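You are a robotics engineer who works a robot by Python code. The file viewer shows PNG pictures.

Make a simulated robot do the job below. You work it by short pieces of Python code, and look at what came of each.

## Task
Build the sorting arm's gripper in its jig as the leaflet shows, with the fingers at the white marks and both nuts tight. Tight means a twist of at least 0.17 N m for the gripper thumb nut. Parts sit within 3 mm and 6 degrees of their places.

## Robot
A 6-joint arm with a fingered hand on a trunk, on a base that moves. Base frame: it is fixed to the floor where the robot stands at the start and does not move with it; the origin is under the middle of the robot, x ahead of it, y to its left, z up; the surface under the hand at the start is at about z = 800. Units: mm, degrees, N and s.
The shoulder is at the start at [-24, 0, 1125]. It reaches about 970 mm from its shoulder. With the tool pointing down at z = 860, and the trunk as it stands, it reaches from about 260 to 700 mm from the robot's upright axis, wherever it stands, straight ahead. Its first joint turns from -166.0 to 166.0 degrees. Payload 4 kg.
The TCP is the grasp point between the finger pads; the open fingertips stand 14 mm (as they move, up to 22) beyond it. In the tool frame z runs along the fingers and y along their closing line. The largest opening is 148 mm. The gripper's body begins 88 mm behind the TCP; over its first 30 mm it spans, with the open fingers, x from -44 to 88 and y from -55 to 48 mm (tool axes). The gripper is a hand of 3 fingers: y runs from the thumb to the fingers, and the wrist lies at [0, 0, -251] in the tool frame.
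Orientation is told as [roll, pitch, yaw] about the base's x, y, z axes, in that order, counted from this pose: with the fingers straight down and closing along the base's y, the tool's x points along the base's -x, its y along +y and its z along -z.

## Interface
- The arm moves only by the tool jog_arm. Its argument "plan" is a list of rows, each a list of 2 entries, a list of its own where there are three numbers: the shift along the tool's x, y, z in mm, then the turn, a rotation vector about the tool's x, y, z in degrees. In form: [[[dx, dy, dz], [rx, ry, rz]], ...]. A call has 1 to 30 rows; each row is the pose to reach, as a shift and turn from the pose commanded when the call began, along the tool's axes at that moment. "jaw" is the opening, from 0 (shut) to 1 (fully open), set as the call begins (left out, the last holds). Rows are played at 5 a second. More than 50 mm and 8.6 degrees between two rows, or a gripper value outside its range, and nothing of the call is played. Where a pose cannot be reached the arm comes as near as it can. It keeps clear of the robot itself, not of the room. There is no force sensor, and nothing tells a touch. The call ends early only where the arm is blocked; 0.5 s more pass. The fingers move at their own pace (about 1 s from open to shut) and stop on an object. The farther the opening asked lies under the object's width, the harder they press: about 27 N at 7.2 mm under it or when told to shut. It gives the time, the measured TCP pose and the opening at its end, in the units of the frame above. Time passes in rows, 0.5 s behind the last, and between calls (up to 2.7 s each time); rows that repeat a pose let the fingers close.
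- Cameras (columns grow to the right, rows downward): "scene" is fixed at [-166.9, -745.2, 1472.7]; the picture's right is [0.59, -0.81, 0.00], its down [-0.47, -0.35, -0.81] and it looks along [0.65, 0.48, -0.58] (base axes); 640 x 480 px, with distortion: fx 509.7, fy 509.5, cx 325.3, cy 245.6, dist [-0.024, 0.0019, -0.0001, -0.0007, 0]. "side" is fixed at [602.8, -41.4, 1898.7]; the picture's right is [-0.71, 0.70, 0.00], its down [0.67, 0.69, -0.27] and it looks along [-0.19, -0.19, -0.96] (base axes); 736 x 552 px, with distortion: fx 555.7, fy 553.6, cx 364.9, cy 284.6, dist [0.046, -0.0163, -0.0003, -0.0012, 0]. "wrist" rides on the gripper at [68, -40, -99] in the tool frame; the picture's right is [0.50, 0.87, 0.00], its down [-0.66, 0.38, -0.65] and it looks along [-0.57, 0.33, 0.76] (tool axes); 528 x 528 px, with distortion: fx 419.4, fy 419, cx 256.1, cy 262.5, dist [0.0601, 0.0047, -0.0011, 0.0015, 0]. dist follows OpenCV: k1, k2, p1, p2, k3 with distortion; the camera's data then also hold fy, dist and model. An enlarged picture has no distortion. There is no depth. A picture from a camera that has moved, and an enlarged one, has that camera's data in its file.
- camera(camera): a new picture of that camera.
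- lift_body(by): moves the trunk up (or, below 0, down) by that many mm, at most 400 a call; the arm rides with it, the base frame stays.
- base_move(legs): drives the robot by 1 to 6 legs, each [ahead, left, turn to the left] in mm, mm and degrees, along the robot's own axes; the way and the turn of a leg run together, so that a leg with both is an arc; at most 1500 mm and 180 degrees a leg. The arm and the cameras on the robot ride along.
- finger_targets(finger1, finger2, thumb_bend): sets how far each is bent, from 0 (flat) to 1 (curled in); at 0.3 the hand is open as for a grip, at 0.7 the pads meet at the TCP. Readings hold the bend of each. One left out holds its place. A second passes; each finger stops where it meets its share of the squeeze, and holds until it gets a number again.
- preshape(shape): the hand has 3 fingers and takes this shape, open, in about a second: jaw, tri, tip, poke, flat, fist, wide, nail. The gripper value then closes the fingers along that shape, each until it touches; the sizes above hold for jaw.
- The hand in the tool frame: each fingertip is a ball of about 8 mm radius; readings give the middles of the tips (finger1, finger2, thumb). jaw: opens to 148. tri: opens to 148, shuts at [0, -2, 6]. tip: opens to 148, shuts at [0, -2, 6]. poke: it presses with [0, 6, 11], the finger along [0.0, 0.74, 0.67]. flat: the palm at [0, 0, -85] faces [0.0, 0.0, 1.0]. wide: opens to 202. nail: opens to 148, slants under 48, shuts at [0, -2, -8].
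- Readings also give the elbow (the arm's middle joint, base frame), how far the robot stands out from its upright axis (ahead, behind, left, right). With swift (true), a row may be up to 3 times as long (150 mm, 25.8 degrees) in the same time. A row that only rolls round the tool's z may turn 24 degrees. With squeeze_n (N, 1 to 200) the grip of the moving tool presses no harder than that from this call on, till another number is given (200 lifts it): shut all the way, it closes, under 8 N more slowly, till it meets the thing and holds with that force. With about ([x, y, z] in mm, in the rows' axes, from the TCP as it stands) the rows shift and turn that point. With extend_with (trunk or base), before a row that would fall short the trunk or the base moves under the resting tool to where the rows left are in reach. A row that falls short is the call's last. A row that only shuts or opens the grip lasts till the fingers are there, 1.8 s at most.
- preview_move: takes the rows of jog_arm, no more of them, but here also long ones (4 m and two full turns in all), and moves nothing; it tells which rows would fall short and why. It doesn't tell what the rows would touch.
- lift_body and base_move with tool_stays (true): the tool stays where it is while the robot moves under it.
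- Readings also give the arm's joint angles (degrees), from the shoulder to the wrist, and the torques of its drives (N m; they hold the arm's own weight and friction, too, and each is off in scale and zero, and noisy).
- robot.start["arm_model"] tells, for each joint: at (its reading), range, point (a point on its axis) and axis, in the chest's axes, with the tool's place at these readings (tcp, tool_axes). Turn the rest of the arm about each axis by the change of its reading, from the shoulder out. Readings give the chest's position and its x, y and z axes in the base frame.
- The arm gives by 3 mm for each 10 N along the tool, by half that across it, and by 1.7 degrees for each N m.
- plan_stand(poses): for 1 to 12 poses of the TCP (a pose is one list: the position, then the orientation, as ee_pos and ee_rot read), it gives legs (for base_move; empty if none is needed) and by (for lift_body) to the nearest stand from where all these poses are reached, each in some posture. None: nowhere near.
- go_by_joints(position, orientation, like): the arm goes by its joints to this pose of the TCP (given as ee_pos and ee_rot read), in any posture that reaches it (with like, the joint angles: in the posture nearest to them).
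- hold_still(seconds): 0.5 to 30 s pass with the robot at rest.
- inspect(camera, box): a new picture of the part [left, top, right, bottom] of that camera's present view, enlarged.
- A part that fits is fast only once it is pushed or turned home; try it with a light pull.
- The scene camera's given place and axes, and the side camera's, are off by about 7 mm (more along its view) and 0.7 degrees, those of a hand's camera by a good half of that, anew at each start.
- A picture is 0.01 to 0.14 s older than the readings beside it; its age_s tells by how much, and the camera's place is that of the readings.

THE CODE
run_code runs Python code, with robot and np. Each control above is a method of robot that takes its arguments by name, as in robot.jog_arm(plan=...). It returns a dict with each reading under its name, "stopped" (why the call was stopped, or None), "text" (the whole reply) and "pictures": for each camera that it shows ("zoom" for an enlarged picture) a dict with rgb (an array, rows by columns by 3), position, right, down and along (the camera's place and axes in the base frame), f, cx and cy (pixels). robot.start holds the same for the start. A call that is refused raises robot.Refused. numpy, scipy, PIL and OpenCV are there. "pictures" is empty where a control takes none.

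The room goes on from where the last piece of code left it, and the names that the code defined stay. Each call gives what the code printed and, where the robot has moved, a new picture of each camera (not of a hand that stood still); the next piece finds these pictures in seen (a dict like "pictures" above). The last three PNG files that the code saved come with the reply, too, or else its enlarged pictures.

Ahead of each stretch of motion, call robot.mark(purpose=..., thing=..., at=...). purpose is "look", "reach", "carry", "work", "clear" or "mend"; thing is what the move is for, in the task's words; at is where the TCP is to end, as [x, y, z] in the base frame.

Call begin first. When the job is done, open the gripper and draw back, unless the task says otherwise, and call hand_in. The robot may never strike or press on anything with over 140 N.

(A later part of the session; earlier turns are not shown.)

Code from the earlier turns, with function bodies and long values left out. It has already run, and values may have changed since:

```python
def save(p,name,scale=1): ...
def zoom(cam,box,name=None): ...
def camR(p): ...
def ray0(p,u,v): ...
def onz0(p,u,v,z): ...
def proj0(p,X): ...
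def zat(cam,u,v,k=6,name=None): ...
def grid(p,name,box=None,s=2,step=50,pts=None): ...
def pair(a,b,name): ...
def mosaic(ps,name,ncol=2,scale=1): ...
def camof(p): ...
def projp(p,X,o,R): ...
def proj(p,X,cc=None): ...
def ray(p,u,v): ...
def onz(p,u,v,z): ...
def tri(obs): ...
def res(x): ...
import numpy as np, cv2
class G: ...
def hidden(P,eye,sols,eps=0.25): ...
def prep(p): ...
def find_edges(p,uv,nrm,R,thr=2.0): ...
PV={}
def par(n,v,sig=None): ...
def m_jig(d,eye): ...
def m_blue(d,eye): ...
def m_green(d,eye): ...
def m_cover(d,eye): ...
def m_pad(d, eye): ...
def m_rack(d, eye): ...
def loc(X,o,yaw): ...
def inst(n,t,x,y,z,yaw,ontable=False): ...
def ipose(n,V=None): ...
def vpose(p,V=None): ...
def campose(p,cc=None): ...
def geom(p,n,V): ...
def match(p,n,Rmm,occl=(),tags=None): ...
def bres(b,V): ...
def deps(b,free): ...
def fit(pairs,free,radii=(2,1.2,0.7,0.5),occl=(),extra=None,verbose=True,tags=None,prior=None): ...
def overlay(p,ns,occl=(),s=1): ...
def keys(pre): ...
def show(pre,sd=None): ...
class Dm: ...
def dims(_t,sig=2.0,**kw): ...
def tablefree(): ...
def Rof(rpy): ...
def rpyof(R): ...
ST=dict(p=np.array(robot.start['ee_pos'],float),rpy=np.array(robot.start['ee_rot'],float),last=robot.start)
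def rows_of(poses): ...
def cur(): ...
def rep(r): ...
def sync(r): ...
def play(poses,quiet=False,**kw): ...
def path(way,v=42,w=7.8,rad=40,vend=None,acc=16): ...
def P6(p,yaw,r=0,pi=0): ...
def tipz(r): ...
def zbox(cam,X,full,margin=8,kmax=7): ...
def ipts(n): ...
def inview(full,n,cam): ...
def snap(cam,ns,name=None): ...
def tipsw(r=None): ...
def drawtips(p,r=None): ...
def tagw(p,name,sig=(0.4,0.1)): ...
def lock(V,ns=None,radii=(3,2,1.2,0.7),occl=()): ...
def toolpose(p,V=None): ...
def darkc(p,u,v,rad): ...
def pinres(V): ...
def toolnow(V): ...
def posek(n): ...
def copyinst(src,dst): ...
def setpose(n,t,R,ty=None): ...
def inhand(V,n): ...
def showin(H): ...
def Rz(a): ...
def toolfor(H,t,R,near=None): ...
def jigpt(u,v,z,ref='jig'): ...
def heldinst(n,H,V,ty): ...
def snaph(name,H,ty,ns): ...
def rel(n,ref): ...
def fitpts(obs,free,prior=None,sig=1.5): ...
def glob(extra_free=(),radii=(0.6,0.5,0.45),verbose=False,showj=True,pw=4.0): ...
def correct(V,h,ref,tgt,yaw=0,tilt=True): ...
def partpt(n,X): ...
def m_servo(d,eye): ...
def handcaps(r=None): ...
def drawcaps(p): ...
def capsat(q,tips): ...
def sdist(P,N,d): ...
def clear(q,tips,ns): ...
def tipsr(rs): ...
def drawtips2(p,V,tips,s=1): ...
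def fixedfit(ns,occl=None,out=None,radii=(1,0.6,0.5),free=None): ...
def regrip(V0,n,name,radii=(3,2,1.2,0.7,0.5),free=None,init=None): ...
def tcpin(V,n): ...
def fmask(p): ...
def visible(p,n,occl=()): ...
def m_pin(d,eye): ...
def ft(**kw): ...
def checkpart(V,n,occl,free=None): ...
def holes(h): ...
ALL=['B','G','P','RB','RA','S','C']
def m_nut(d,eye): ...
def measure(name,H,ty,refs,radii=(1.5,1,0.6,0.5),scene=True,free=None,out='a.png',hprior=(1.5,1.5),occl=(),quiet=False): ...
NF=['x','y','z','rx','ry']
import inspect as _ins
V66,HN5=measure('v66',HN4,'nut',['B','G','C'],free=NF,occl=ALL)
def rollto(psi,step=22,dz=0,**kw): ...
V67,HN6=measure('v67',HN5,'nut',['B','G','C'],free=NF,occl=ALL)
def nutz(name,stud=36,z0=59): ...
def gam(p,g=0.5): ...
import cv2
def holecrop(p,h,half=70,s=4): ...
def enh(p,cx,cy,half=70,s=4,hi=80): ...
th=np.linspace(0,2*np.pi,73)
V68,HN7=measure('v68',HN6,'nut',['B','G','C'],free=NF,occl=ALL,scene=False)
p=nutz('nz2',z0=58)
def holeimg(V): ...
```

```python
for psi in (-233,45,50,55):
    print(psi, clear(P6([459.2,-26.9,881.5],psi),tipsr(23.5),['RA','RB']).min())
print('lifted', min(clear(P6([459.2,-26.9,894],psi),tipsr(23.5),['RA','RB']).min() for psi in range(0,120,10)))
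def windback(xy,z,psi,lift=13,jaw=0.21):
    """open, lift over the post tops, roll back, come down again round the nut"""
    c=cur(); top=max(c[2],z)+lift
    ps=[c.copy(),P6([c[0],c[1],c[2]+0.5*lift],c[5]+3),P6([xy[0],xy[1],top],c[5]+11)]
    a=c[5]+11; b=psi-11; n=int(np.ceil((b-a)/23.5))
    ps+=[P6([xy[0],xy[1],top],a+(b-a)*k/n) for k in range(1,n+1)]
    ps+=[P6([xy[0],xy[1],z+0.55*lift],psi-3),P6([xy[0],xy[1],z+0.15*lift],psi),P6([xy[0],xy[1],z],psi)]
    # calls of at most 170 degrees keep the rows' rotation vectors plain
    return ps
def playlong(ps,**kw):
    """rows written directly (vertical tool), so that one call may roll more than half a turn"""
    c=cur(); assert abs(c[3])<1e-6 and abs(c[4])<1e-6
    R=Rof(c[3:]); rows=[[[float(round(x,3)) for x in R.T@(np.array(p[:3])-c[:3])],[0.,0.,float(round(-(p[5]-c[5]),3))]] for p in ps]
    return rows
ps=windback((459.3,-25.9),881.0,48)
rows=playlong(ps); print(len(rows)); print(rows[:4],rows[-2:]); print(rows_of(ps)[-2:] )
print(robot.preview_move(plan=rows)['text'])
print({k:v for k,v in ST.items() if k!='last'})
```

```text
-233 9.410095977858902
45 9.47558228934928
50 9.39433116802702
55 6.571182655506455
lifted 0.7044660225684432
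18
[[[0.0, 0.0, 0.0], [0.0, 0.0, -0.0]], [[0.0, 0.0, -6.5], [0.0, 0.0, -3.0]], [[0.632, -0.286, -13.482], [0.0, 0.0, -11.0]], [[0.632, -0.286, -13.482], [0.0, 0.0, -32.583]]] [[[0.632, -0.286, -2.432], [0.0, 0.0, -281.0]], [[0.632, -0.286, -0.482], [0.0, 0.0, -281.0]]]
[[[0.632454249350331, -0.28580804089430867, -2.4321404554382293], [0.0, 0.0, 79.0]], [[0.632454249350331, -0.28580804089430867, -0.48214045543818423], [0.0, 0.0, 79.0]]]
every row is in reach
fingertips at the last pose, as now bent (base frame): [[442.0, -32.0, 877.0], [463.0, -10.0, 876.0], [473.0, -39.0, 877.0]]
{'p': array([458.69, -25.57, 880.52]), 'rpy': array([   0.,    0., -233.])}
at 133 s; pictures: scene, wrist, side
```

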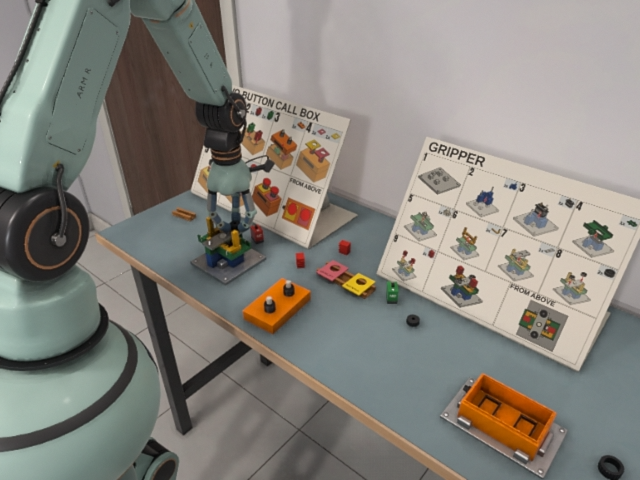

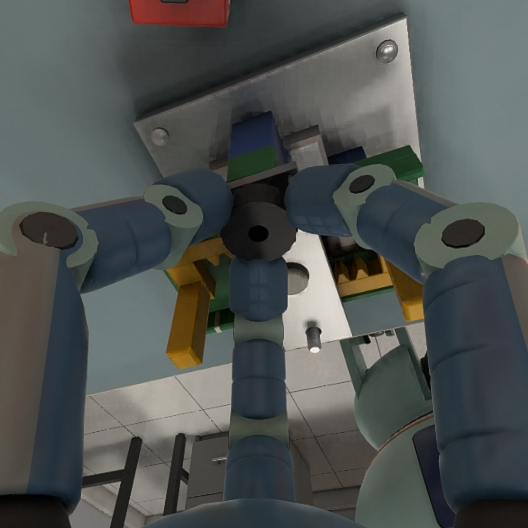

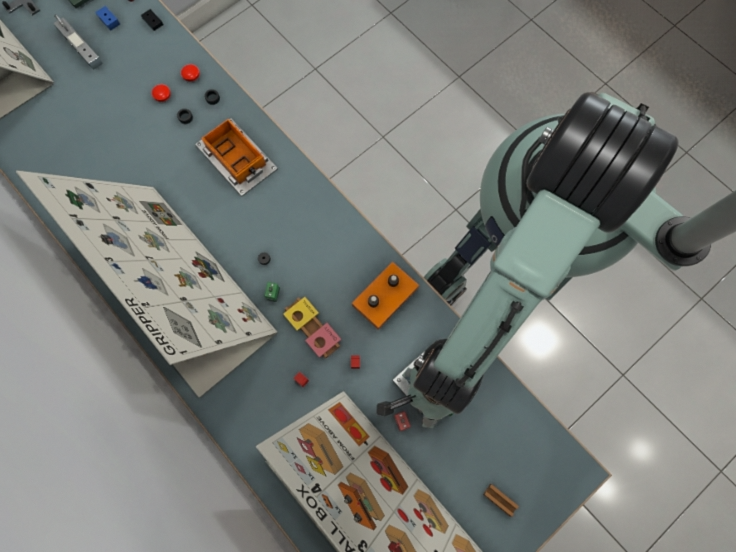

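```python
def playv(ps,quiet=False,**kw):
    rows=playlong(ps); r=robot.jog_arm(plan=rows,**kw)
    ST['p']=np.array(ps[-1][:3],float); ST['rpy']=np.array(ps[-1][3:],float); ST['last']=r
    if not quiet or r['stopped']: print('t',r['clock'],'stopped',r['stopped'],'pos',r['ee_pos'],'rot',r['ee_rot'],'cmd',cur(),'gap',r['finger_gap'],'tips',r['fingertips'],'j7',r['joint angles'][-1],'tq',r['joint torques'])
    assert not r['stopped'], r['text']
    return r
def rollps(psi,step=23,first=True):
    c=cur(); d=psi-c[5]; n=int(np.ceil(abs(d)/step))+1
    w=np.ones(n); w[0]=w[-1]=0.5; s=np.cumsum(w)/w.sum()
    return ([c.copy()] if first else [])+[c+np.array([0,0,0,0,0,d*x]) for x in s]
XY1=(459.3,-25.9)
robot.mark(purpose='work',thing='first thumb nut',at=[XY1[0],XY1[1],881.0])
r=playv(windback(XY1,881.0,56,lift=15),jaw=0.21)
pS=zoom('scene',[205,205,265,265])
r=playv(rollps(-238),jaw=0)
V69,HN8=measure('v69',HN7,'nut',['B','G','C'],free=NF,occl=ALL,scene=False)
p=nutz('nz3',z0=57.6)
mosaic([overlay(V69['hv69'],['hv69']),overlay(p,['nz3']),pS,holeimg(V69)],'a.png')
```

```text
t 137.2 stopped None pos [459.4, -26.9, 881.5] rot [0.3, 0.2, 55.9] cmd [459.3 -25.9 881.    0.    0.   56. ] gap 31.9 tips [[19.6, 11.9, 5.1], [-19.6, 12.2, 5.8], [0.3, -22.8, 6.1]] j7 -132.4 tq [0.72, -16.71, 0.22, -3.63, -0.01, 0.16, 0.05]
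t 141.1 stopped None pos [458.7, -25.5, 881.2] rot [0.1, 0.1, 122.0] cmd [ 459.3  -25.9  881.     0.     0.  -238. ] gap 19.1 tips [[17.1, 9.7, 4.8], [-14.4, 8.3, 5.9], [-0.2, -16.8, 5.5]] j7 162.3 tq [0.5, -18.22, 0.26, -4.54, -0.22, -0.03, -0.06]
B/wr:37,0.08 G/wr:32,0.12 C/wr:49,0.08 hv69/wr:87,0.03
jv69. x=0.05 y=1.20 z=-1.38 a=-0.13 b=0.01 c=-0.03
in hand [ 0.94  0.7  15.34] tilt/yaw [-0.04  0.39 87.91]
tool-cmd [ 0.33  0.05 -0.12  0.22  0.14 -0.1 ] rel to B [  0.19  36.29  58.47   0.11   0.18 -56.82]
nz3/sc:63,0.12
z only [ 0.   36.   57.58]
at 141 s; pictures: scene, wrist, side, a.png
```

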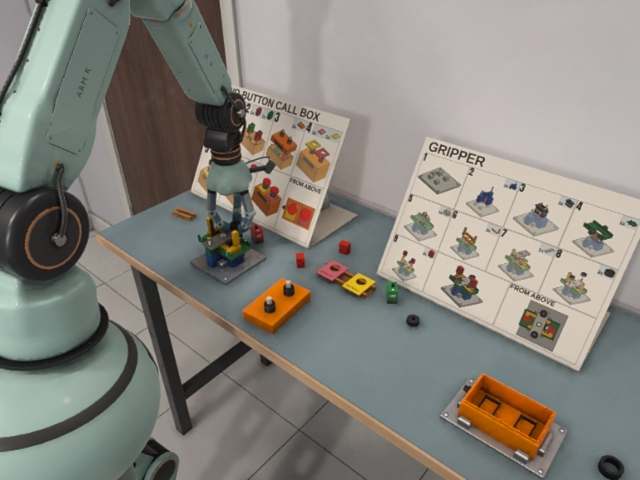

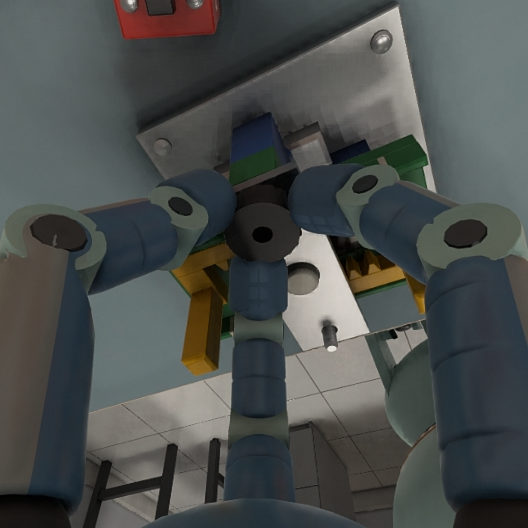

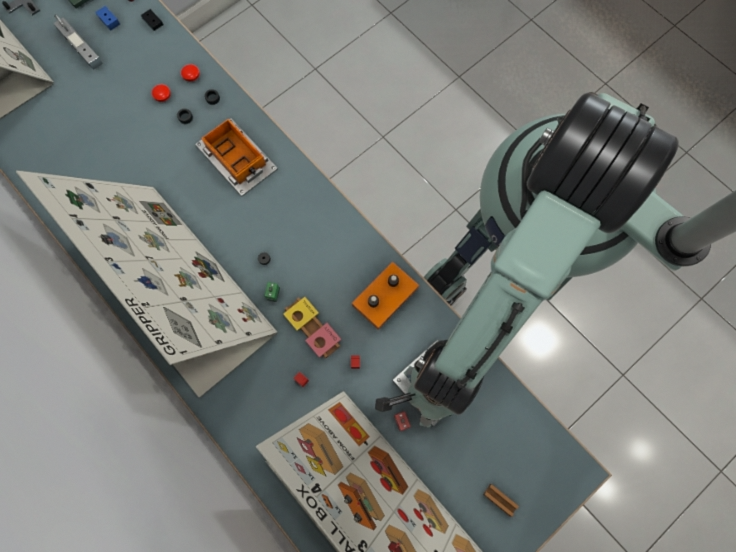

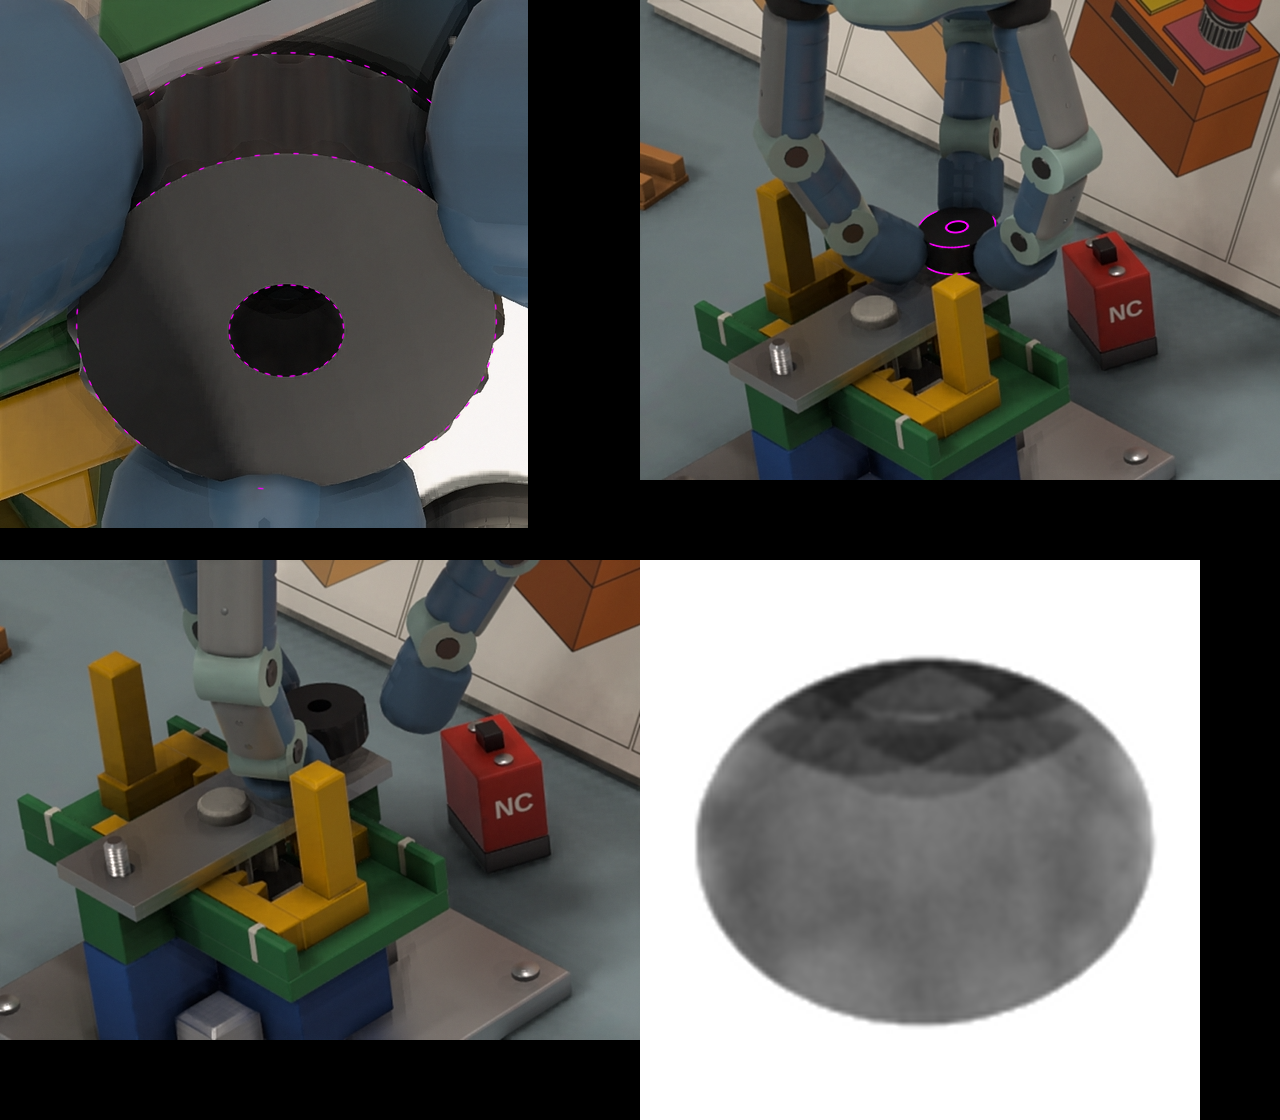

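```python
r=playv(windback(XY1,880.7,56,lift=15),jaw=0.21)
r=playv(rollps(-238),jaw=0)
p=nutz('nz4',z0=56.8); z4=rel('nz4','B')[2]
if z4>56.4 and abs(r['joint torques'][-1])<0.15:
    r=playv(windback(XY1,880.3,56,lift=15.5),jaw=0.21)
    r=playv(rollps(-238),jaw=0)
V70,HN9=measure('v70',(HN8[0]+[0,0,0.6],HN8[1]),'nut',['B','G','C'],free=NF,occl=ALL,scene=False)
p=nutz('nz5',z0=56.0)
mosaic([overlay(V70['hv70'],['hv70']),overlay(p,['nz5','RA','RB']),holeimg(V69),holeimg(V70)],'a.png')
```

```text
t 145.7 stopped None pos [459.2, -25.9, 881.6] rot [-0.1, 0.0, 55.8] cmd [459.3 -25.9 880.7   0.    0.   56. ] gap 31.5 tips [[21.3, 12.0, 6.2], [-21.1, 12.0, 6.0], [-0.6, -22.8, 5.8]] j7 -132.0 tq [0.29, -16.51, 0.07, -3.9, -0.04, 0.31, 0.03]
t 149.8 stopped None pos [458.1, -27.7, 880.9] rot [-0.1, 0.0, 121.7] cmd [ 459.3  -25.9  880.7    0.     0.  -238. ] gap 21.2 tips [[16.8, 8.7, 6.0], [-13.6, 8.1, 6.5], [-0.2, -17.8, 6.0]] j7 161.9 tq [1.08, -18.23, 0.44, -5.07, -0.09, -0.1, -0.01]
nz4/sc:46,0.31
z only [ 0.   36.   56.62]
t 154.3 stopped None pos [458.5, -27.3, 880.4] rot [0.2, 0.0, 56.2] cmd [459.3 -25.9 880.3   0.    0.   56. ] gap 32.0 tips [[19.8, 11.8, 5.6], [-20.0, 11.7, 6.5], [0.8, -24.0, 6.1]] j7 -132.4 tq [0.66, -17.8, -0.02, -3.1, -0.11, 0.19, -0.02]
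t 158.4 stopped None pos [458.6, -27.5, 880.4] rot [0.0, -0.1, 121.8] cmd [ 459.3  -25.9  880.3    0.     0.  -238. ] gap 22.5 tips [[14.5, 8.6, 5.0], [-15.1, 8.4, 5.7], [-0.2, -18.1, 4.8]] j7 161.5 tq [1.19, -18.46, -0.13, -5.44, -0.11, -0.21, 0.0]
B/wr:37,0.09 G/wr:31,0.09 C/wr:46,0.13 hv70/wr:86,0.03
jv70. x=-0.00 y=-0.49 z=-1.09 a=0.02 b=-0.17 c=0.07
in hand [ 0.01 -0.34 15.72] tilt/yaw [-0.14 -0.53 87.9 ]
tool-cmd [-0.25 -1.21 -1.24 -0.2  -0.16 -0.06] rel to B [ -0.01  36.13  56.26  -0.3   -0.34 -56.79]
nz5/sc:60,0.22
z only [ 0.   36.   57.23]
at 158 s; pictures: scene, wrist, side, a.png
```

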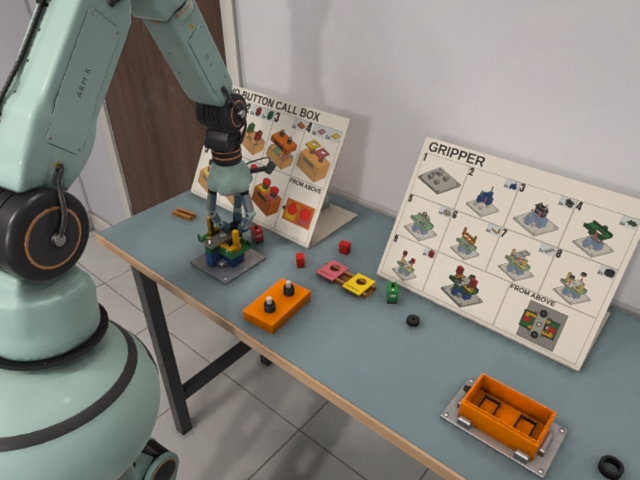

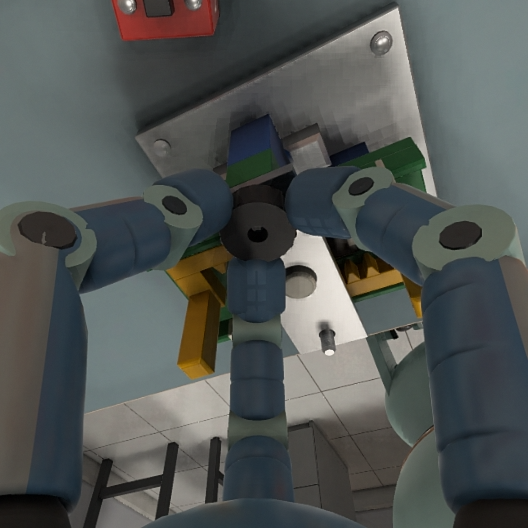

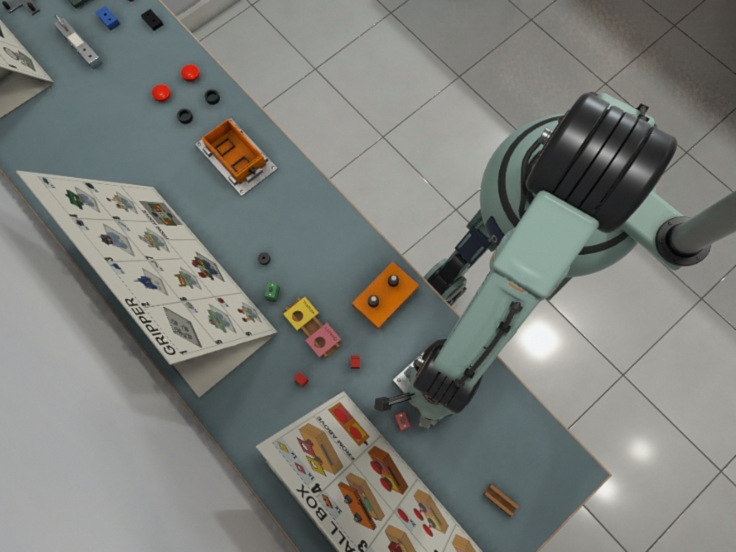

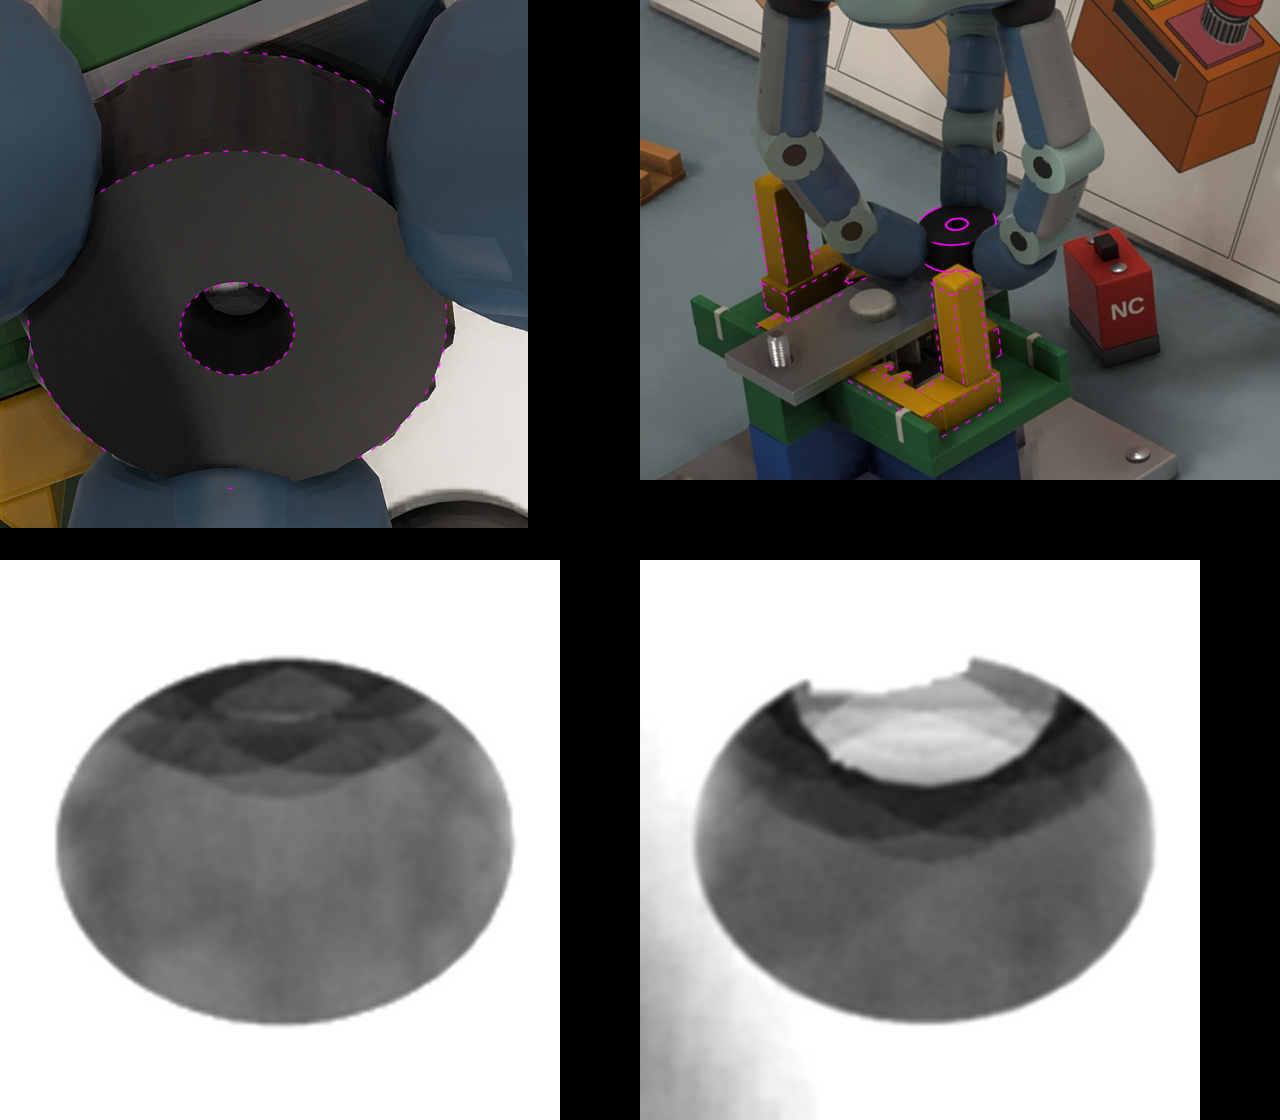

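```python
r=playv(windback(XY1,880.3,56,lift=15.5),jaw=0.21)
r=playv(rollps(-125),jaw=0,squeeze_n=13)
log=[]
def knurl(name):
    full=robot.camera(camera='wrist')['pictures']['wrist']
    return zoom('wrist',[214,175,302,263])
K=[knurl('k')]
while cur()[5]>-236:
    tq=r['joint torques'][-1]; lag=(r['ee_rot'][2]-cur()[5]+180)%360-180
    log.append((cur()[5],tq,lag))
    if abs(tq)>0.2: break
    c=cur(); r=playv([c+[0,0,0,0,0,-min(22,c[5]+238)]]); K.append(knurl('k'))
print(log)
mosaic([gam(k) for k in K[-6:]],'a.png',ncol=3)
```

```text
t 163.1 stopped None pos [459.6, -27.4, 881.2] rot [0.3, -0.1, 56.0] cmd [459.3 -25.9 880.3   0.    0.   56. ] gap 30.7 tips [[19.5, 11.5, 5.6], [-20.2, 11.4, 5.8], [0.2, -22.6, 6.4]] j7 -132.7 tq [0.49, -16.53, 0.43, -3.45, -0.05, 0.17, -0.02]
t 166.6 stopped None pos [457.9, -25.7, 880.1] rot [0.0, 0.1, -125.1] cmd [ 459.3  -25.9  880.3    0.     0.  -125. ] gap 19.3 tips [[14.5, 8.6, 6.1], [-15.2, 8.9, 6.0], [0.2, -16.7, 5.7]] j7 49.3 tq [0.85, -18.16, 0.1, -4.98, -0.01, -0.18, -0.03]
t 167.2 stopped None pos [458.7, -25.7, 880.7] rot [0.1, 0.0, -147.1] cmd [ 459.3  -25.9  880.3    0.     0.  -147. ] gap 19.2 tips [[14.5, 8.6, 6.1], [-16.7, 7.5, 6.1], [0.1, -16.0, 4.7]] j7 71.3 tq [0.26, -18.12, 0.14, -4.92, -0.01, -0.12, 0.02]
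t 167.9 stopped None pos [458.5, -26.1, 881.0] rot [0.2, -0.1, -168.9] cmd [ 459.3  -25.9  880.3    0.     0.  -169. ] gap 19.3 tips [[14.5, 8.6, 6.1], [-15.8, 9.3, 6.3], [0.1, -16.0, 4.7]] j7 93.1 tq [0.78, -18.79, 0.2, -4.76, -0.03, -0.2, -0.01]
t 168.5 stopped None pos [458.8, -25.5, 880.7] rot [0.1, -0.2, 169.1] cmd [ 459.3  -25.9  880.3    0.     0.  -191. ] gap 18.8 tips [[14.5, 8.6, 6.1], [-15.2, 9.5, 6.4], [0.1, -16.0, 4.7]] j7 114.9 tq [0.32, -18.59, 0.18, -5.07, -0.05, -0.3, 0.06]
t 169.2 stopped None pos [458.8, -26.1, 881.0] rot [0.1, -0.2, 146.6] cmd [ 459.3  -25.9  880.3    0.     0.  -213. ] gap 18.8 tips [[15.9, 9.0, 6.1], [-15.2, 9.5, 6.4], [0.1, -16.0, 4.7]] j7 137.0 tq [1.46, -18.36, 0.31, -5.0, 0.04, -0.12, 0.1]
t 169.7 stopped None pos [458.8, -26.2, 880.9] rot [0.1, -0.2, 125.1] cmd [ 459.3  -25.9  880.3    0.     0.  -235. ] gap 18.8 tips [[15.9, 9.0, 6.1], [-15.2, 9.5, 6.4], [-0.1, -15.1, 4.7]] j7 158.4 tq [0.69, -18.29, 0.05, -3.92, 0.07, 0.19, 0.11]
t 170.2 stopped None pos [458.9, -26.2, 880.6] rot [0.1, -0.2, 122.3] cmd [ 459.3  -25.9  880.3    0.     0.  -238. ] gap 19.2 tips [[15.9, 9.0, 6.1], [-15.2, 9.5, 6.4], [-0.1, -15.1, 4.7]] j7 161.2 tq [0.8, -16.8, 0.16, -4.17, 0.13, 0.15, 0.1]
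[(np.float64(-125.0), -0.03, np.float64(-0.09999999999999432)), (np.float64(-147.0), 0.02, np.float64(-0.09999999999999432)), (np.float64(-169.0), -0.01, np.float64(0.09999999999999432)), (np.float64(-191.0), 0.06, np.float64(0.10000000000002274)), (np.float64(-213.0), 0.1, np.float64(-0.39999999999997726)), (np.float64(-235.0), 0.11, np.float64(0.10000000000002274))]
at 170 s; pictures: scene, wrist, side, a.png
```

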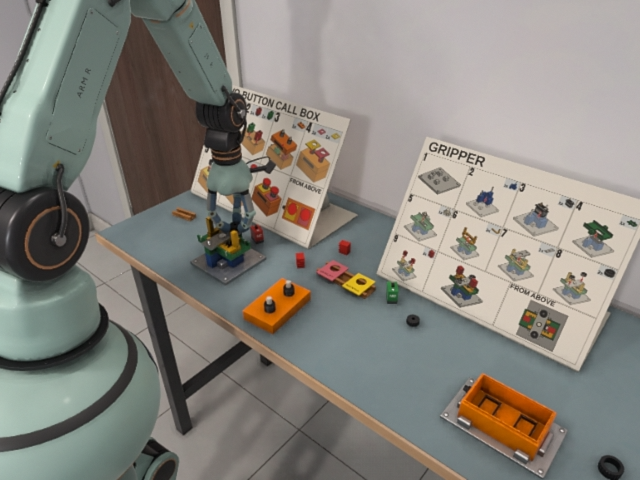

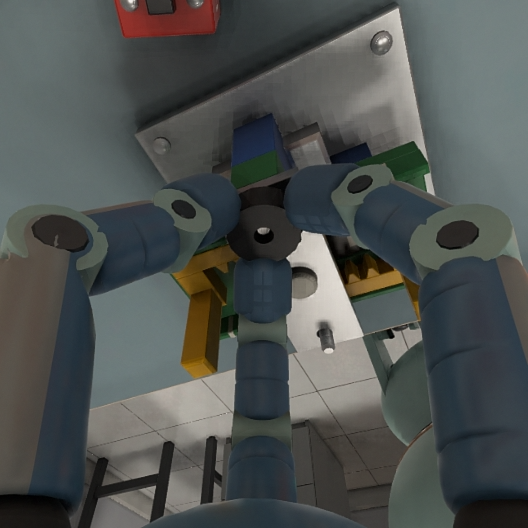

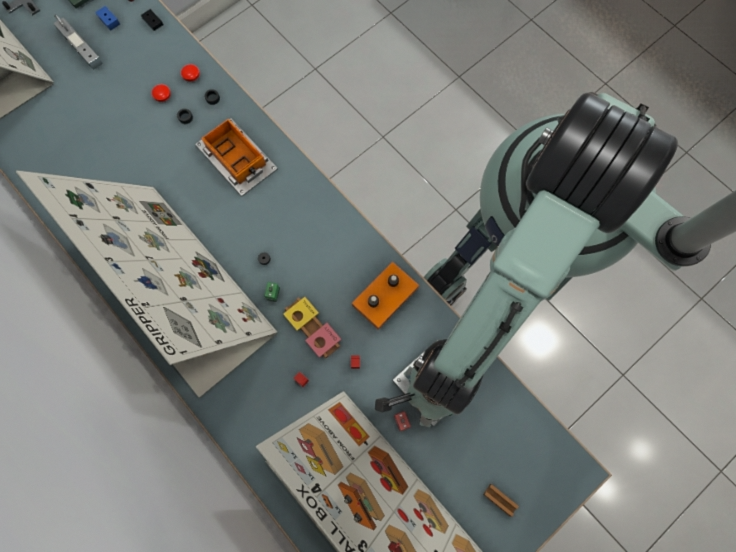

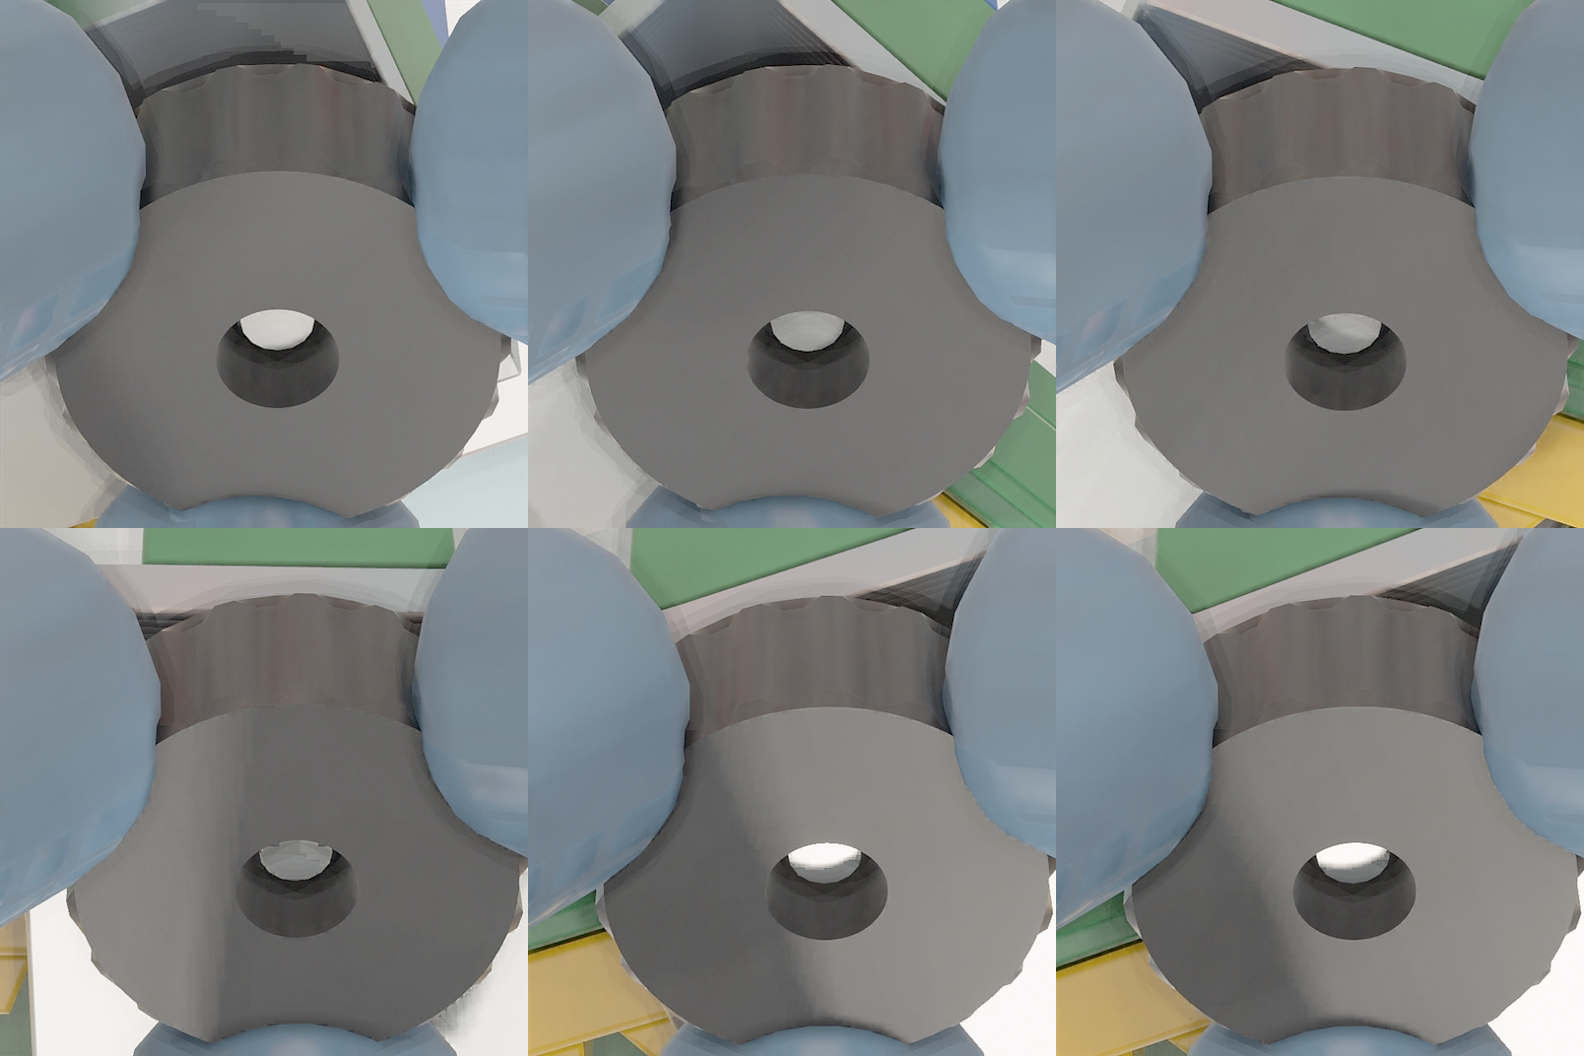

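```python
c=cur()
ps=[c.copy()]+[P6([XY1[0],XY1[1],z],psi) for z,psi in [(883,-234),(885,-226),(885,-218),(885,-210),(883,-202),(880.3,-198),(879.3,-198)]]
r=playv(ps,jaw=0.21)
c=cur(); r=playv([c.copy(),c.copy()],jaw=0,squeeze_n=200); K2=[knurl('k')]
for d in (10,10,10):
    r=playv([cur()+[0,0,0,0,0,-d/2],cur()+[0,0,0,0,0,-d]]); K2.append(knurl('k'))
pz=zoom('scene',[218,215,254,251])
mosaic([gam(k) for k in K2]+[gam(pz)],'a.png',ncol=3)
```

```text
t 172.8 stopped None pos [460.0, -26.3, 881.0] rot [0.0, 0.0, 162.0] cmd [ 459.3  -25.9  879.3    0.     0.  -198. ] gap 31.4 tips [[20.9, 11.9, 6.1], [-20.0, 11.2, 5.9], [-0.4, -24.1, 6.7]] j7 121.7 tq [0.21, -17.57, 0.0, -3.99, 0.03, 0.25, 0.0]
t 174.1 stopped None pos [459.9, -26.2, 880.7] rot [0.0, -0.1, 161.9] cmd [ 459.3  -25.9  879.3    0.     0.  -198. ] gap 19.6 tips [[15.2, 7.9, 4.1], [-16.0, 9.0, 4.7], [0.3, -13.5, 4.9]] j7 121.8 tq [0.59, -17.52, 0.02, -4.59, -0.14, 0.15, 0.06]
t 175.0 stopped None pos [460.5, -25.3, 880.6] rot [0.0, -0.1, 152.2] cmd [ 459.3  -25.9  879.3    0.     0.  -208. ] gap 19.6 tips [[16.8, 6.3, 5.3], [-14.3, 10.7, 5.4], [0.3, -13.5, 4.9]] j7 131.8 tq [1.16, -17.29, 0.12, -3.68, -0.08, 0.04, 0.05]
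t 175.8 stopped None pos [460.9, -25.5, 881.0] rot [0.2, 0.0, 142.4] cmd [ 459.3  -25.9  879.3    0.     0.  -218. ] gap 19.6 tips [[16.4, 6.9, 5.4], [-13.9, 9.8, 5.6], [0.3, -13.5, 4.9]] j7 141.8 tq [0.42, -17.27, 0.24, -4.24, 0.05, 0.16, 0.11]
t 177.1 stopped None pos [459.8, -27.3, 881.2] rot [0.2, 0.2, 132.4] cmd [ 459.3  -25.9  879.3    0.     0.  -228. ] gap 19.3 tips [[15.5, 8.2, 6.3], [-15.2, 8.9, 5.4], [0.3, -13.5, 4.9]] j7 151.9 tq [1.37, -16.4, 0.04, -2.35, 0.15, 0.67, 0.14]
at 177 s; pictures: scene, wrist, side, a.png
```

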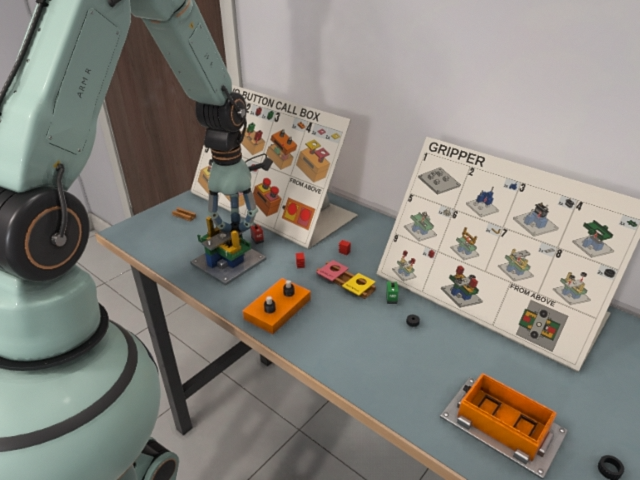

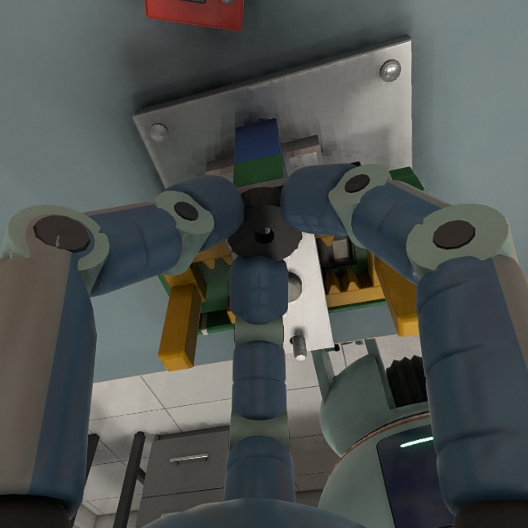

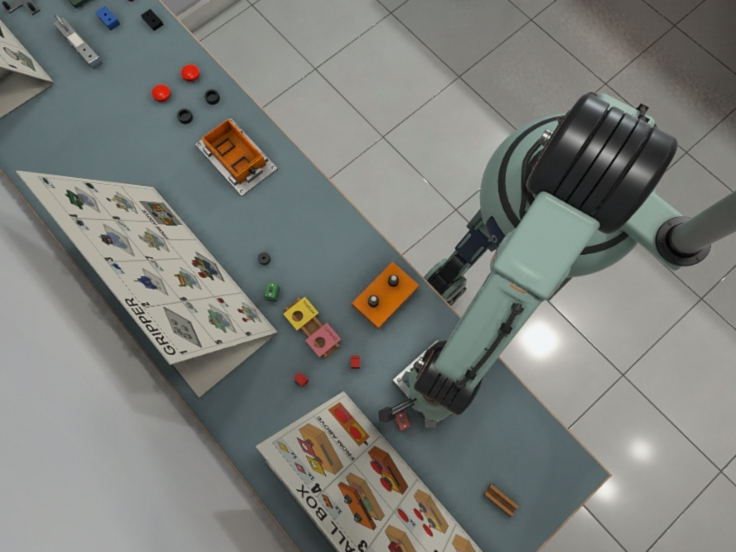

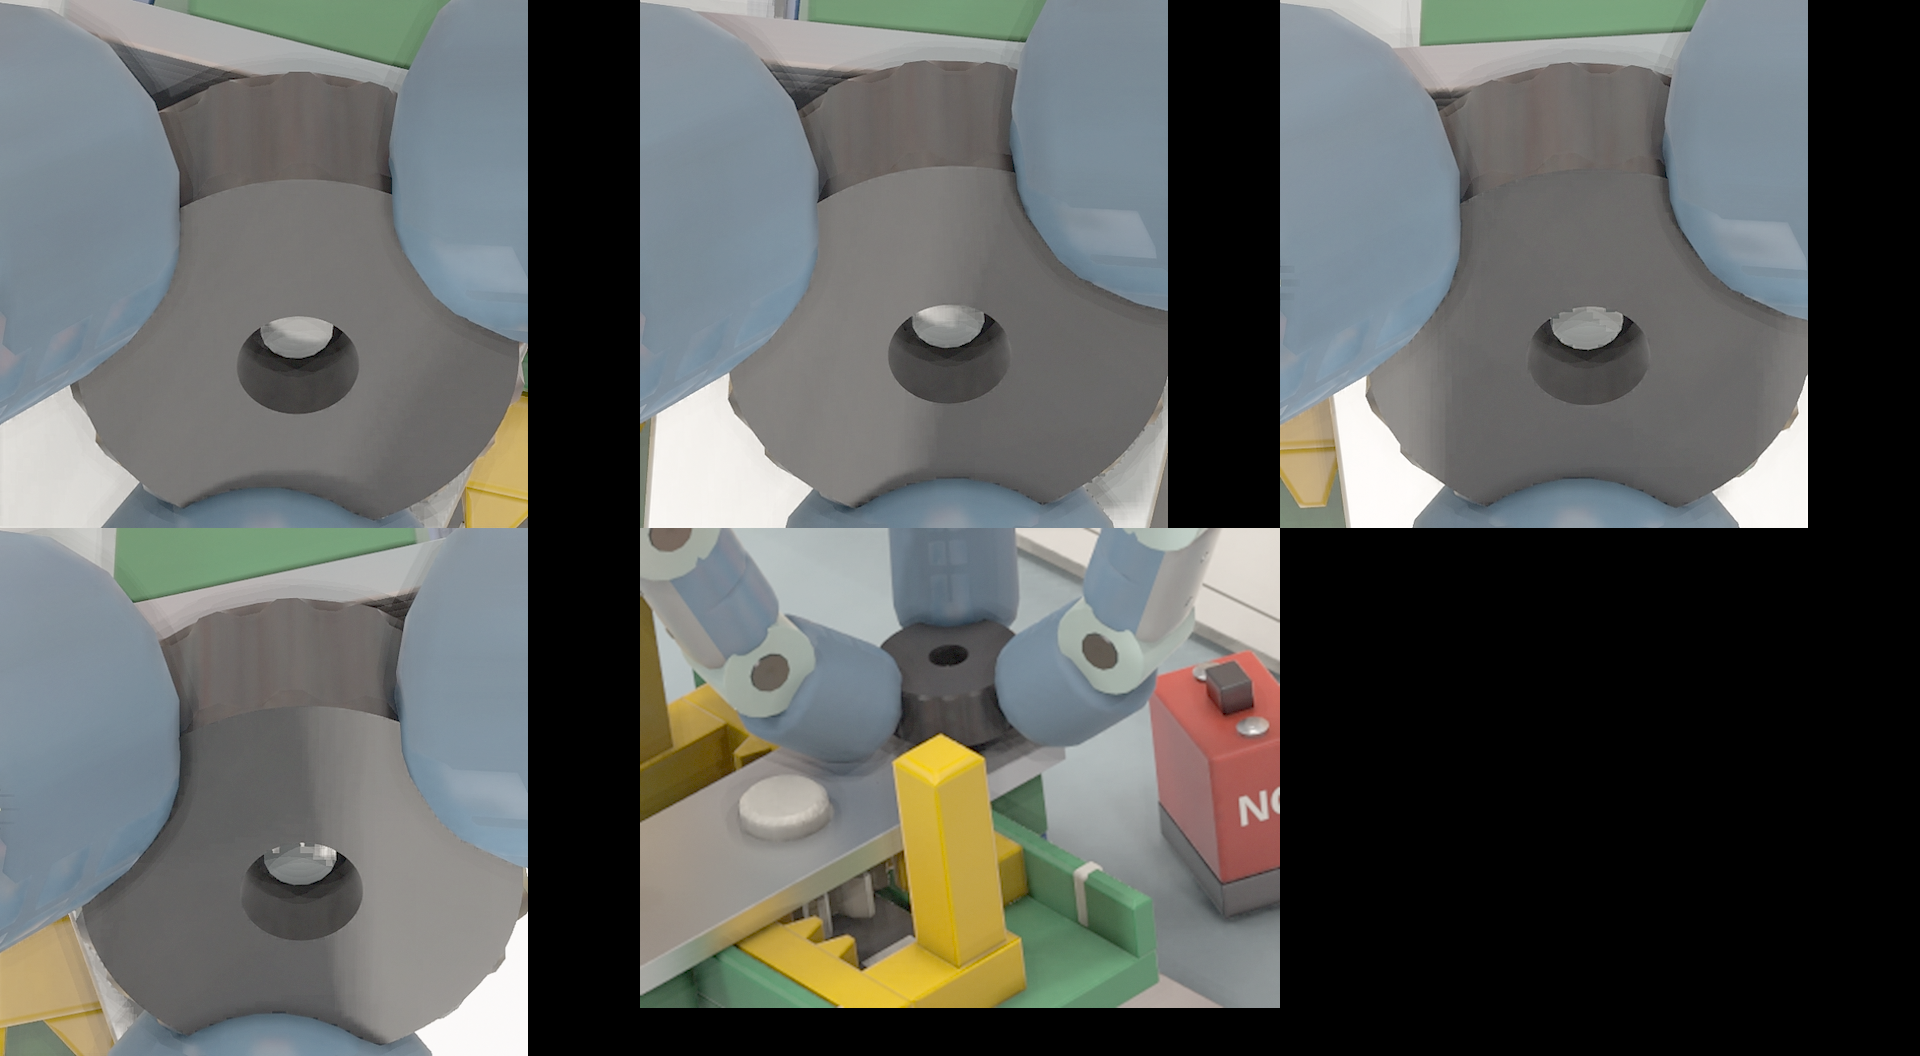

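```python
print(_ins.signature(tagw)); print(K[0].keys())
from scipy.optimize import least_squares
def holecentre(p):
    g=cv2.GaussianBlur(p['rgb'].astype(np.float32).mean(2),(0,0),1.0)
    th=np.linspace(0,2*np.pi,60,endpoint=False)
    best=None
    gx=cv2.Sobel(g,cv2.CV_32F,1,0); gy=cv2.Sobel(g,cv2.CV_32F,0,1)
    gm=np.minimum(np.hypot(gx,gy),25)
    sc=np.zeros((120,120))
    for t in th:
        dx=int(round(60.3*np.cos(t))); dy=int(round(48.5*np.sin(t))); sc+=gm[300+dy:420+dy,220+dx:340+dx]
    j,i=np.unravel_index(sc.argmax(),sc.shape); return np.array([220+i,300+j],float)
def cam0(p,X):
    d=X-np.array(p['position']); z=d@np.array(p['along']); return np.stack([p['cx']+p['f']*(d@np.array(p['right']))/z,p['cy']+p['f']*(d@np.array(p['down']))/z],-1)
def unwrap(p,ztop=807.08+55.4+12.74):
    uv=holecentre(p); o=np.array(p['position']); d=np.array(p['along'])+(uv[0]-p['cx'])/p['f']*np.array(p['right'])+(uv[1]-p['cy'])/p['f']*np.array(p['down'])
    c=o+d*(ztop-o[2])/d[2]
    a=np.radians(np.arange(-100,120,0.2)); zz=np.arange(1,-12,-0.05)
    A,Z=np.meshgrid(a,zz); X=c+np.stack([12.0*np.cos(A),12.0*np.sin(A),Z],-1); u=cam0(p,X).astype(np.float32)
    im=cv2.remap(gam(p),u[...,0],u[...,1],cv2.INTER_LINEAR)
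    ca=np.degrees(np.arctan2(o[1]-c[1],o[0]-c[0])); im[:,np.abs(np.degrees(a)-ca)>40]=0
    return im[120:],ca,c
st=[]
for k in K[1:]+K2:
    im,ca,c=unwrap(k); print(round(ca,1),c); st.append(im)
M=np.vstack(st)
for x in range(0,M.shape[1],50): M[::6,x]=(255,255,0)
save(M,'a.png')
```

```text
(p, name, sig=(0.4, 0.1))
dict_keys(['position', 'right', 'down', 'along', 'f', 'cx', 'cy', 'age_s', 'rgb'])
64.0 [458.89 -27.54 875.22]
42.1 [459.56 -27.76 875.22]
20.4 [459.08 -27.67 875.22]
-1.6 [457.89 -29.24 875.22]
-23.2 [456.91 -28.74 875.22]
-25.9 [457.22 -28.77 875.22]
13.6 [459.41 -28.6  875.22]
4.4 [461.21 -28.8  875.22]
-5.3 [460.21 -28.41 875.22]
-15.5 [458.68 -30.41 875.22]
at 177 s; pictures: a.png
```

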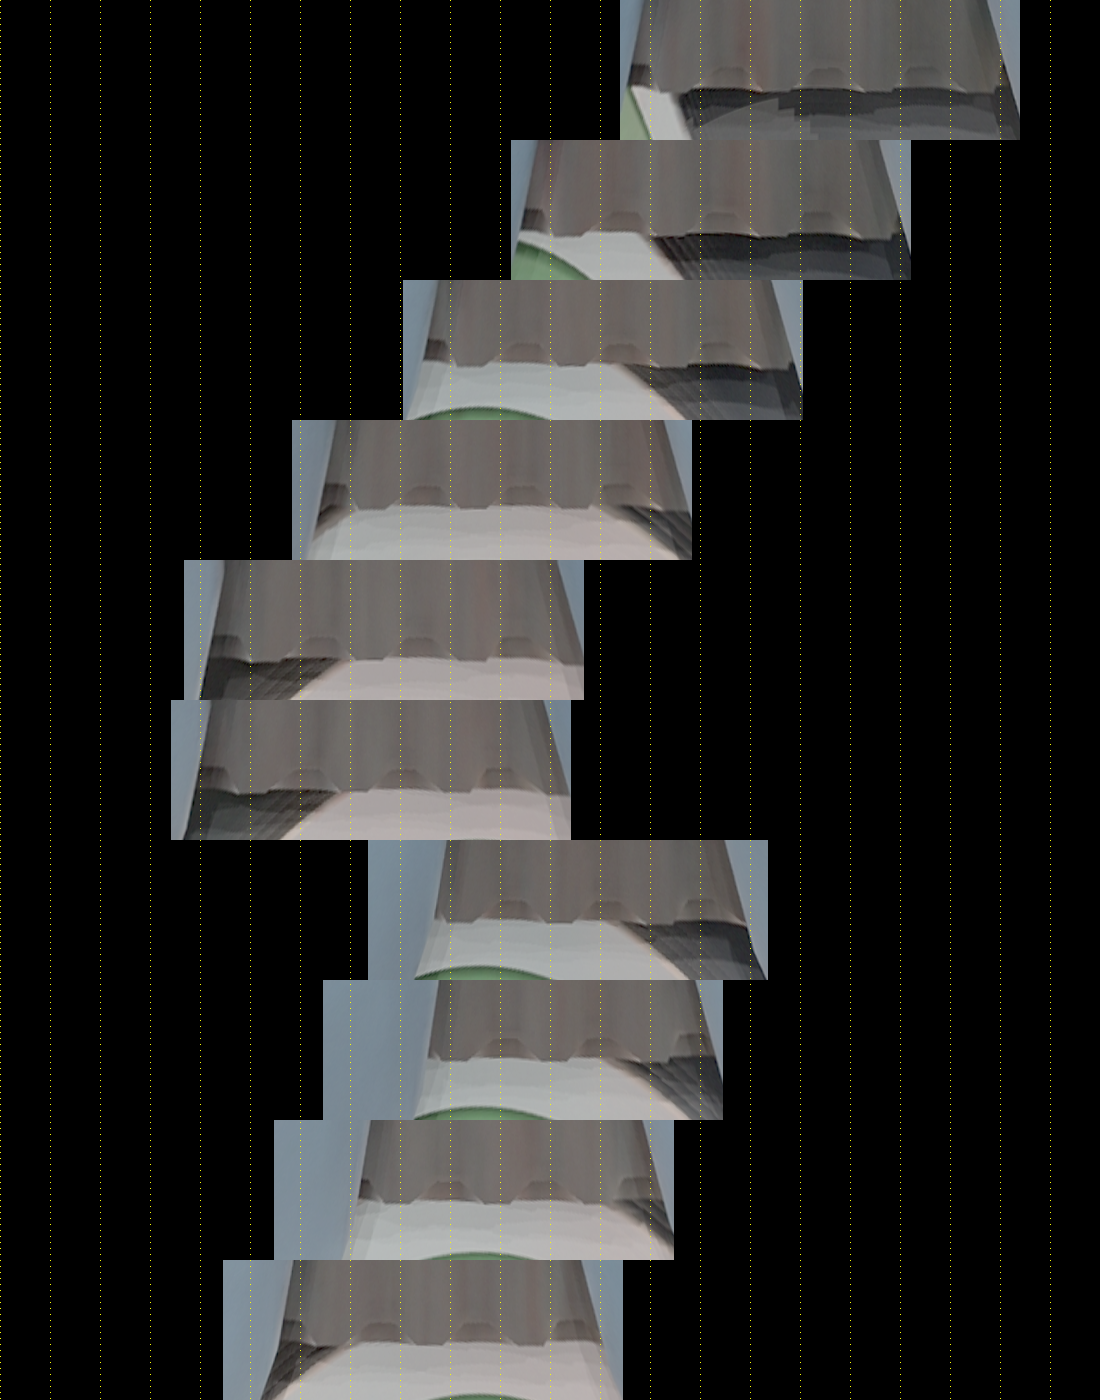

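```python
for i in range(4):
    r0=robot.camera(camera='wrist'); print({k:v for k,v in r0.items() if k in('clock','joint torques','ee_rot')}, list(r0.keys()) if i==0 else '')
r0=robot.preview_move(plan=[[[0,0,0],[0,0,0]]]); print({k:v for k,v in r0.items() if k!='pictures'})
save(np.zeros((8,8,3),np.uint8),'a.png')
```

```text
{} ['stopped', 'text', 'taken', 'pictures']
{} 
{} 
{} 
{'stopped': None, 'text': 'every row is in reach\nfingertips at the last pose, as now bent (base frame): [[463.0, -43.0, 874.0], [442.0, -21.0, 875.0], [470.0, -17.0, 875.0]]', 'every row is in reach': '', 'fingertips at the last pose, as now bent (base frame)': [[463.0, -43.0, 874.0], [442.0, -21.0, 875.0], [470.0, -17.0, 875.0]]}
at 177 s; pictures: scene, wrist, side, a.png
```

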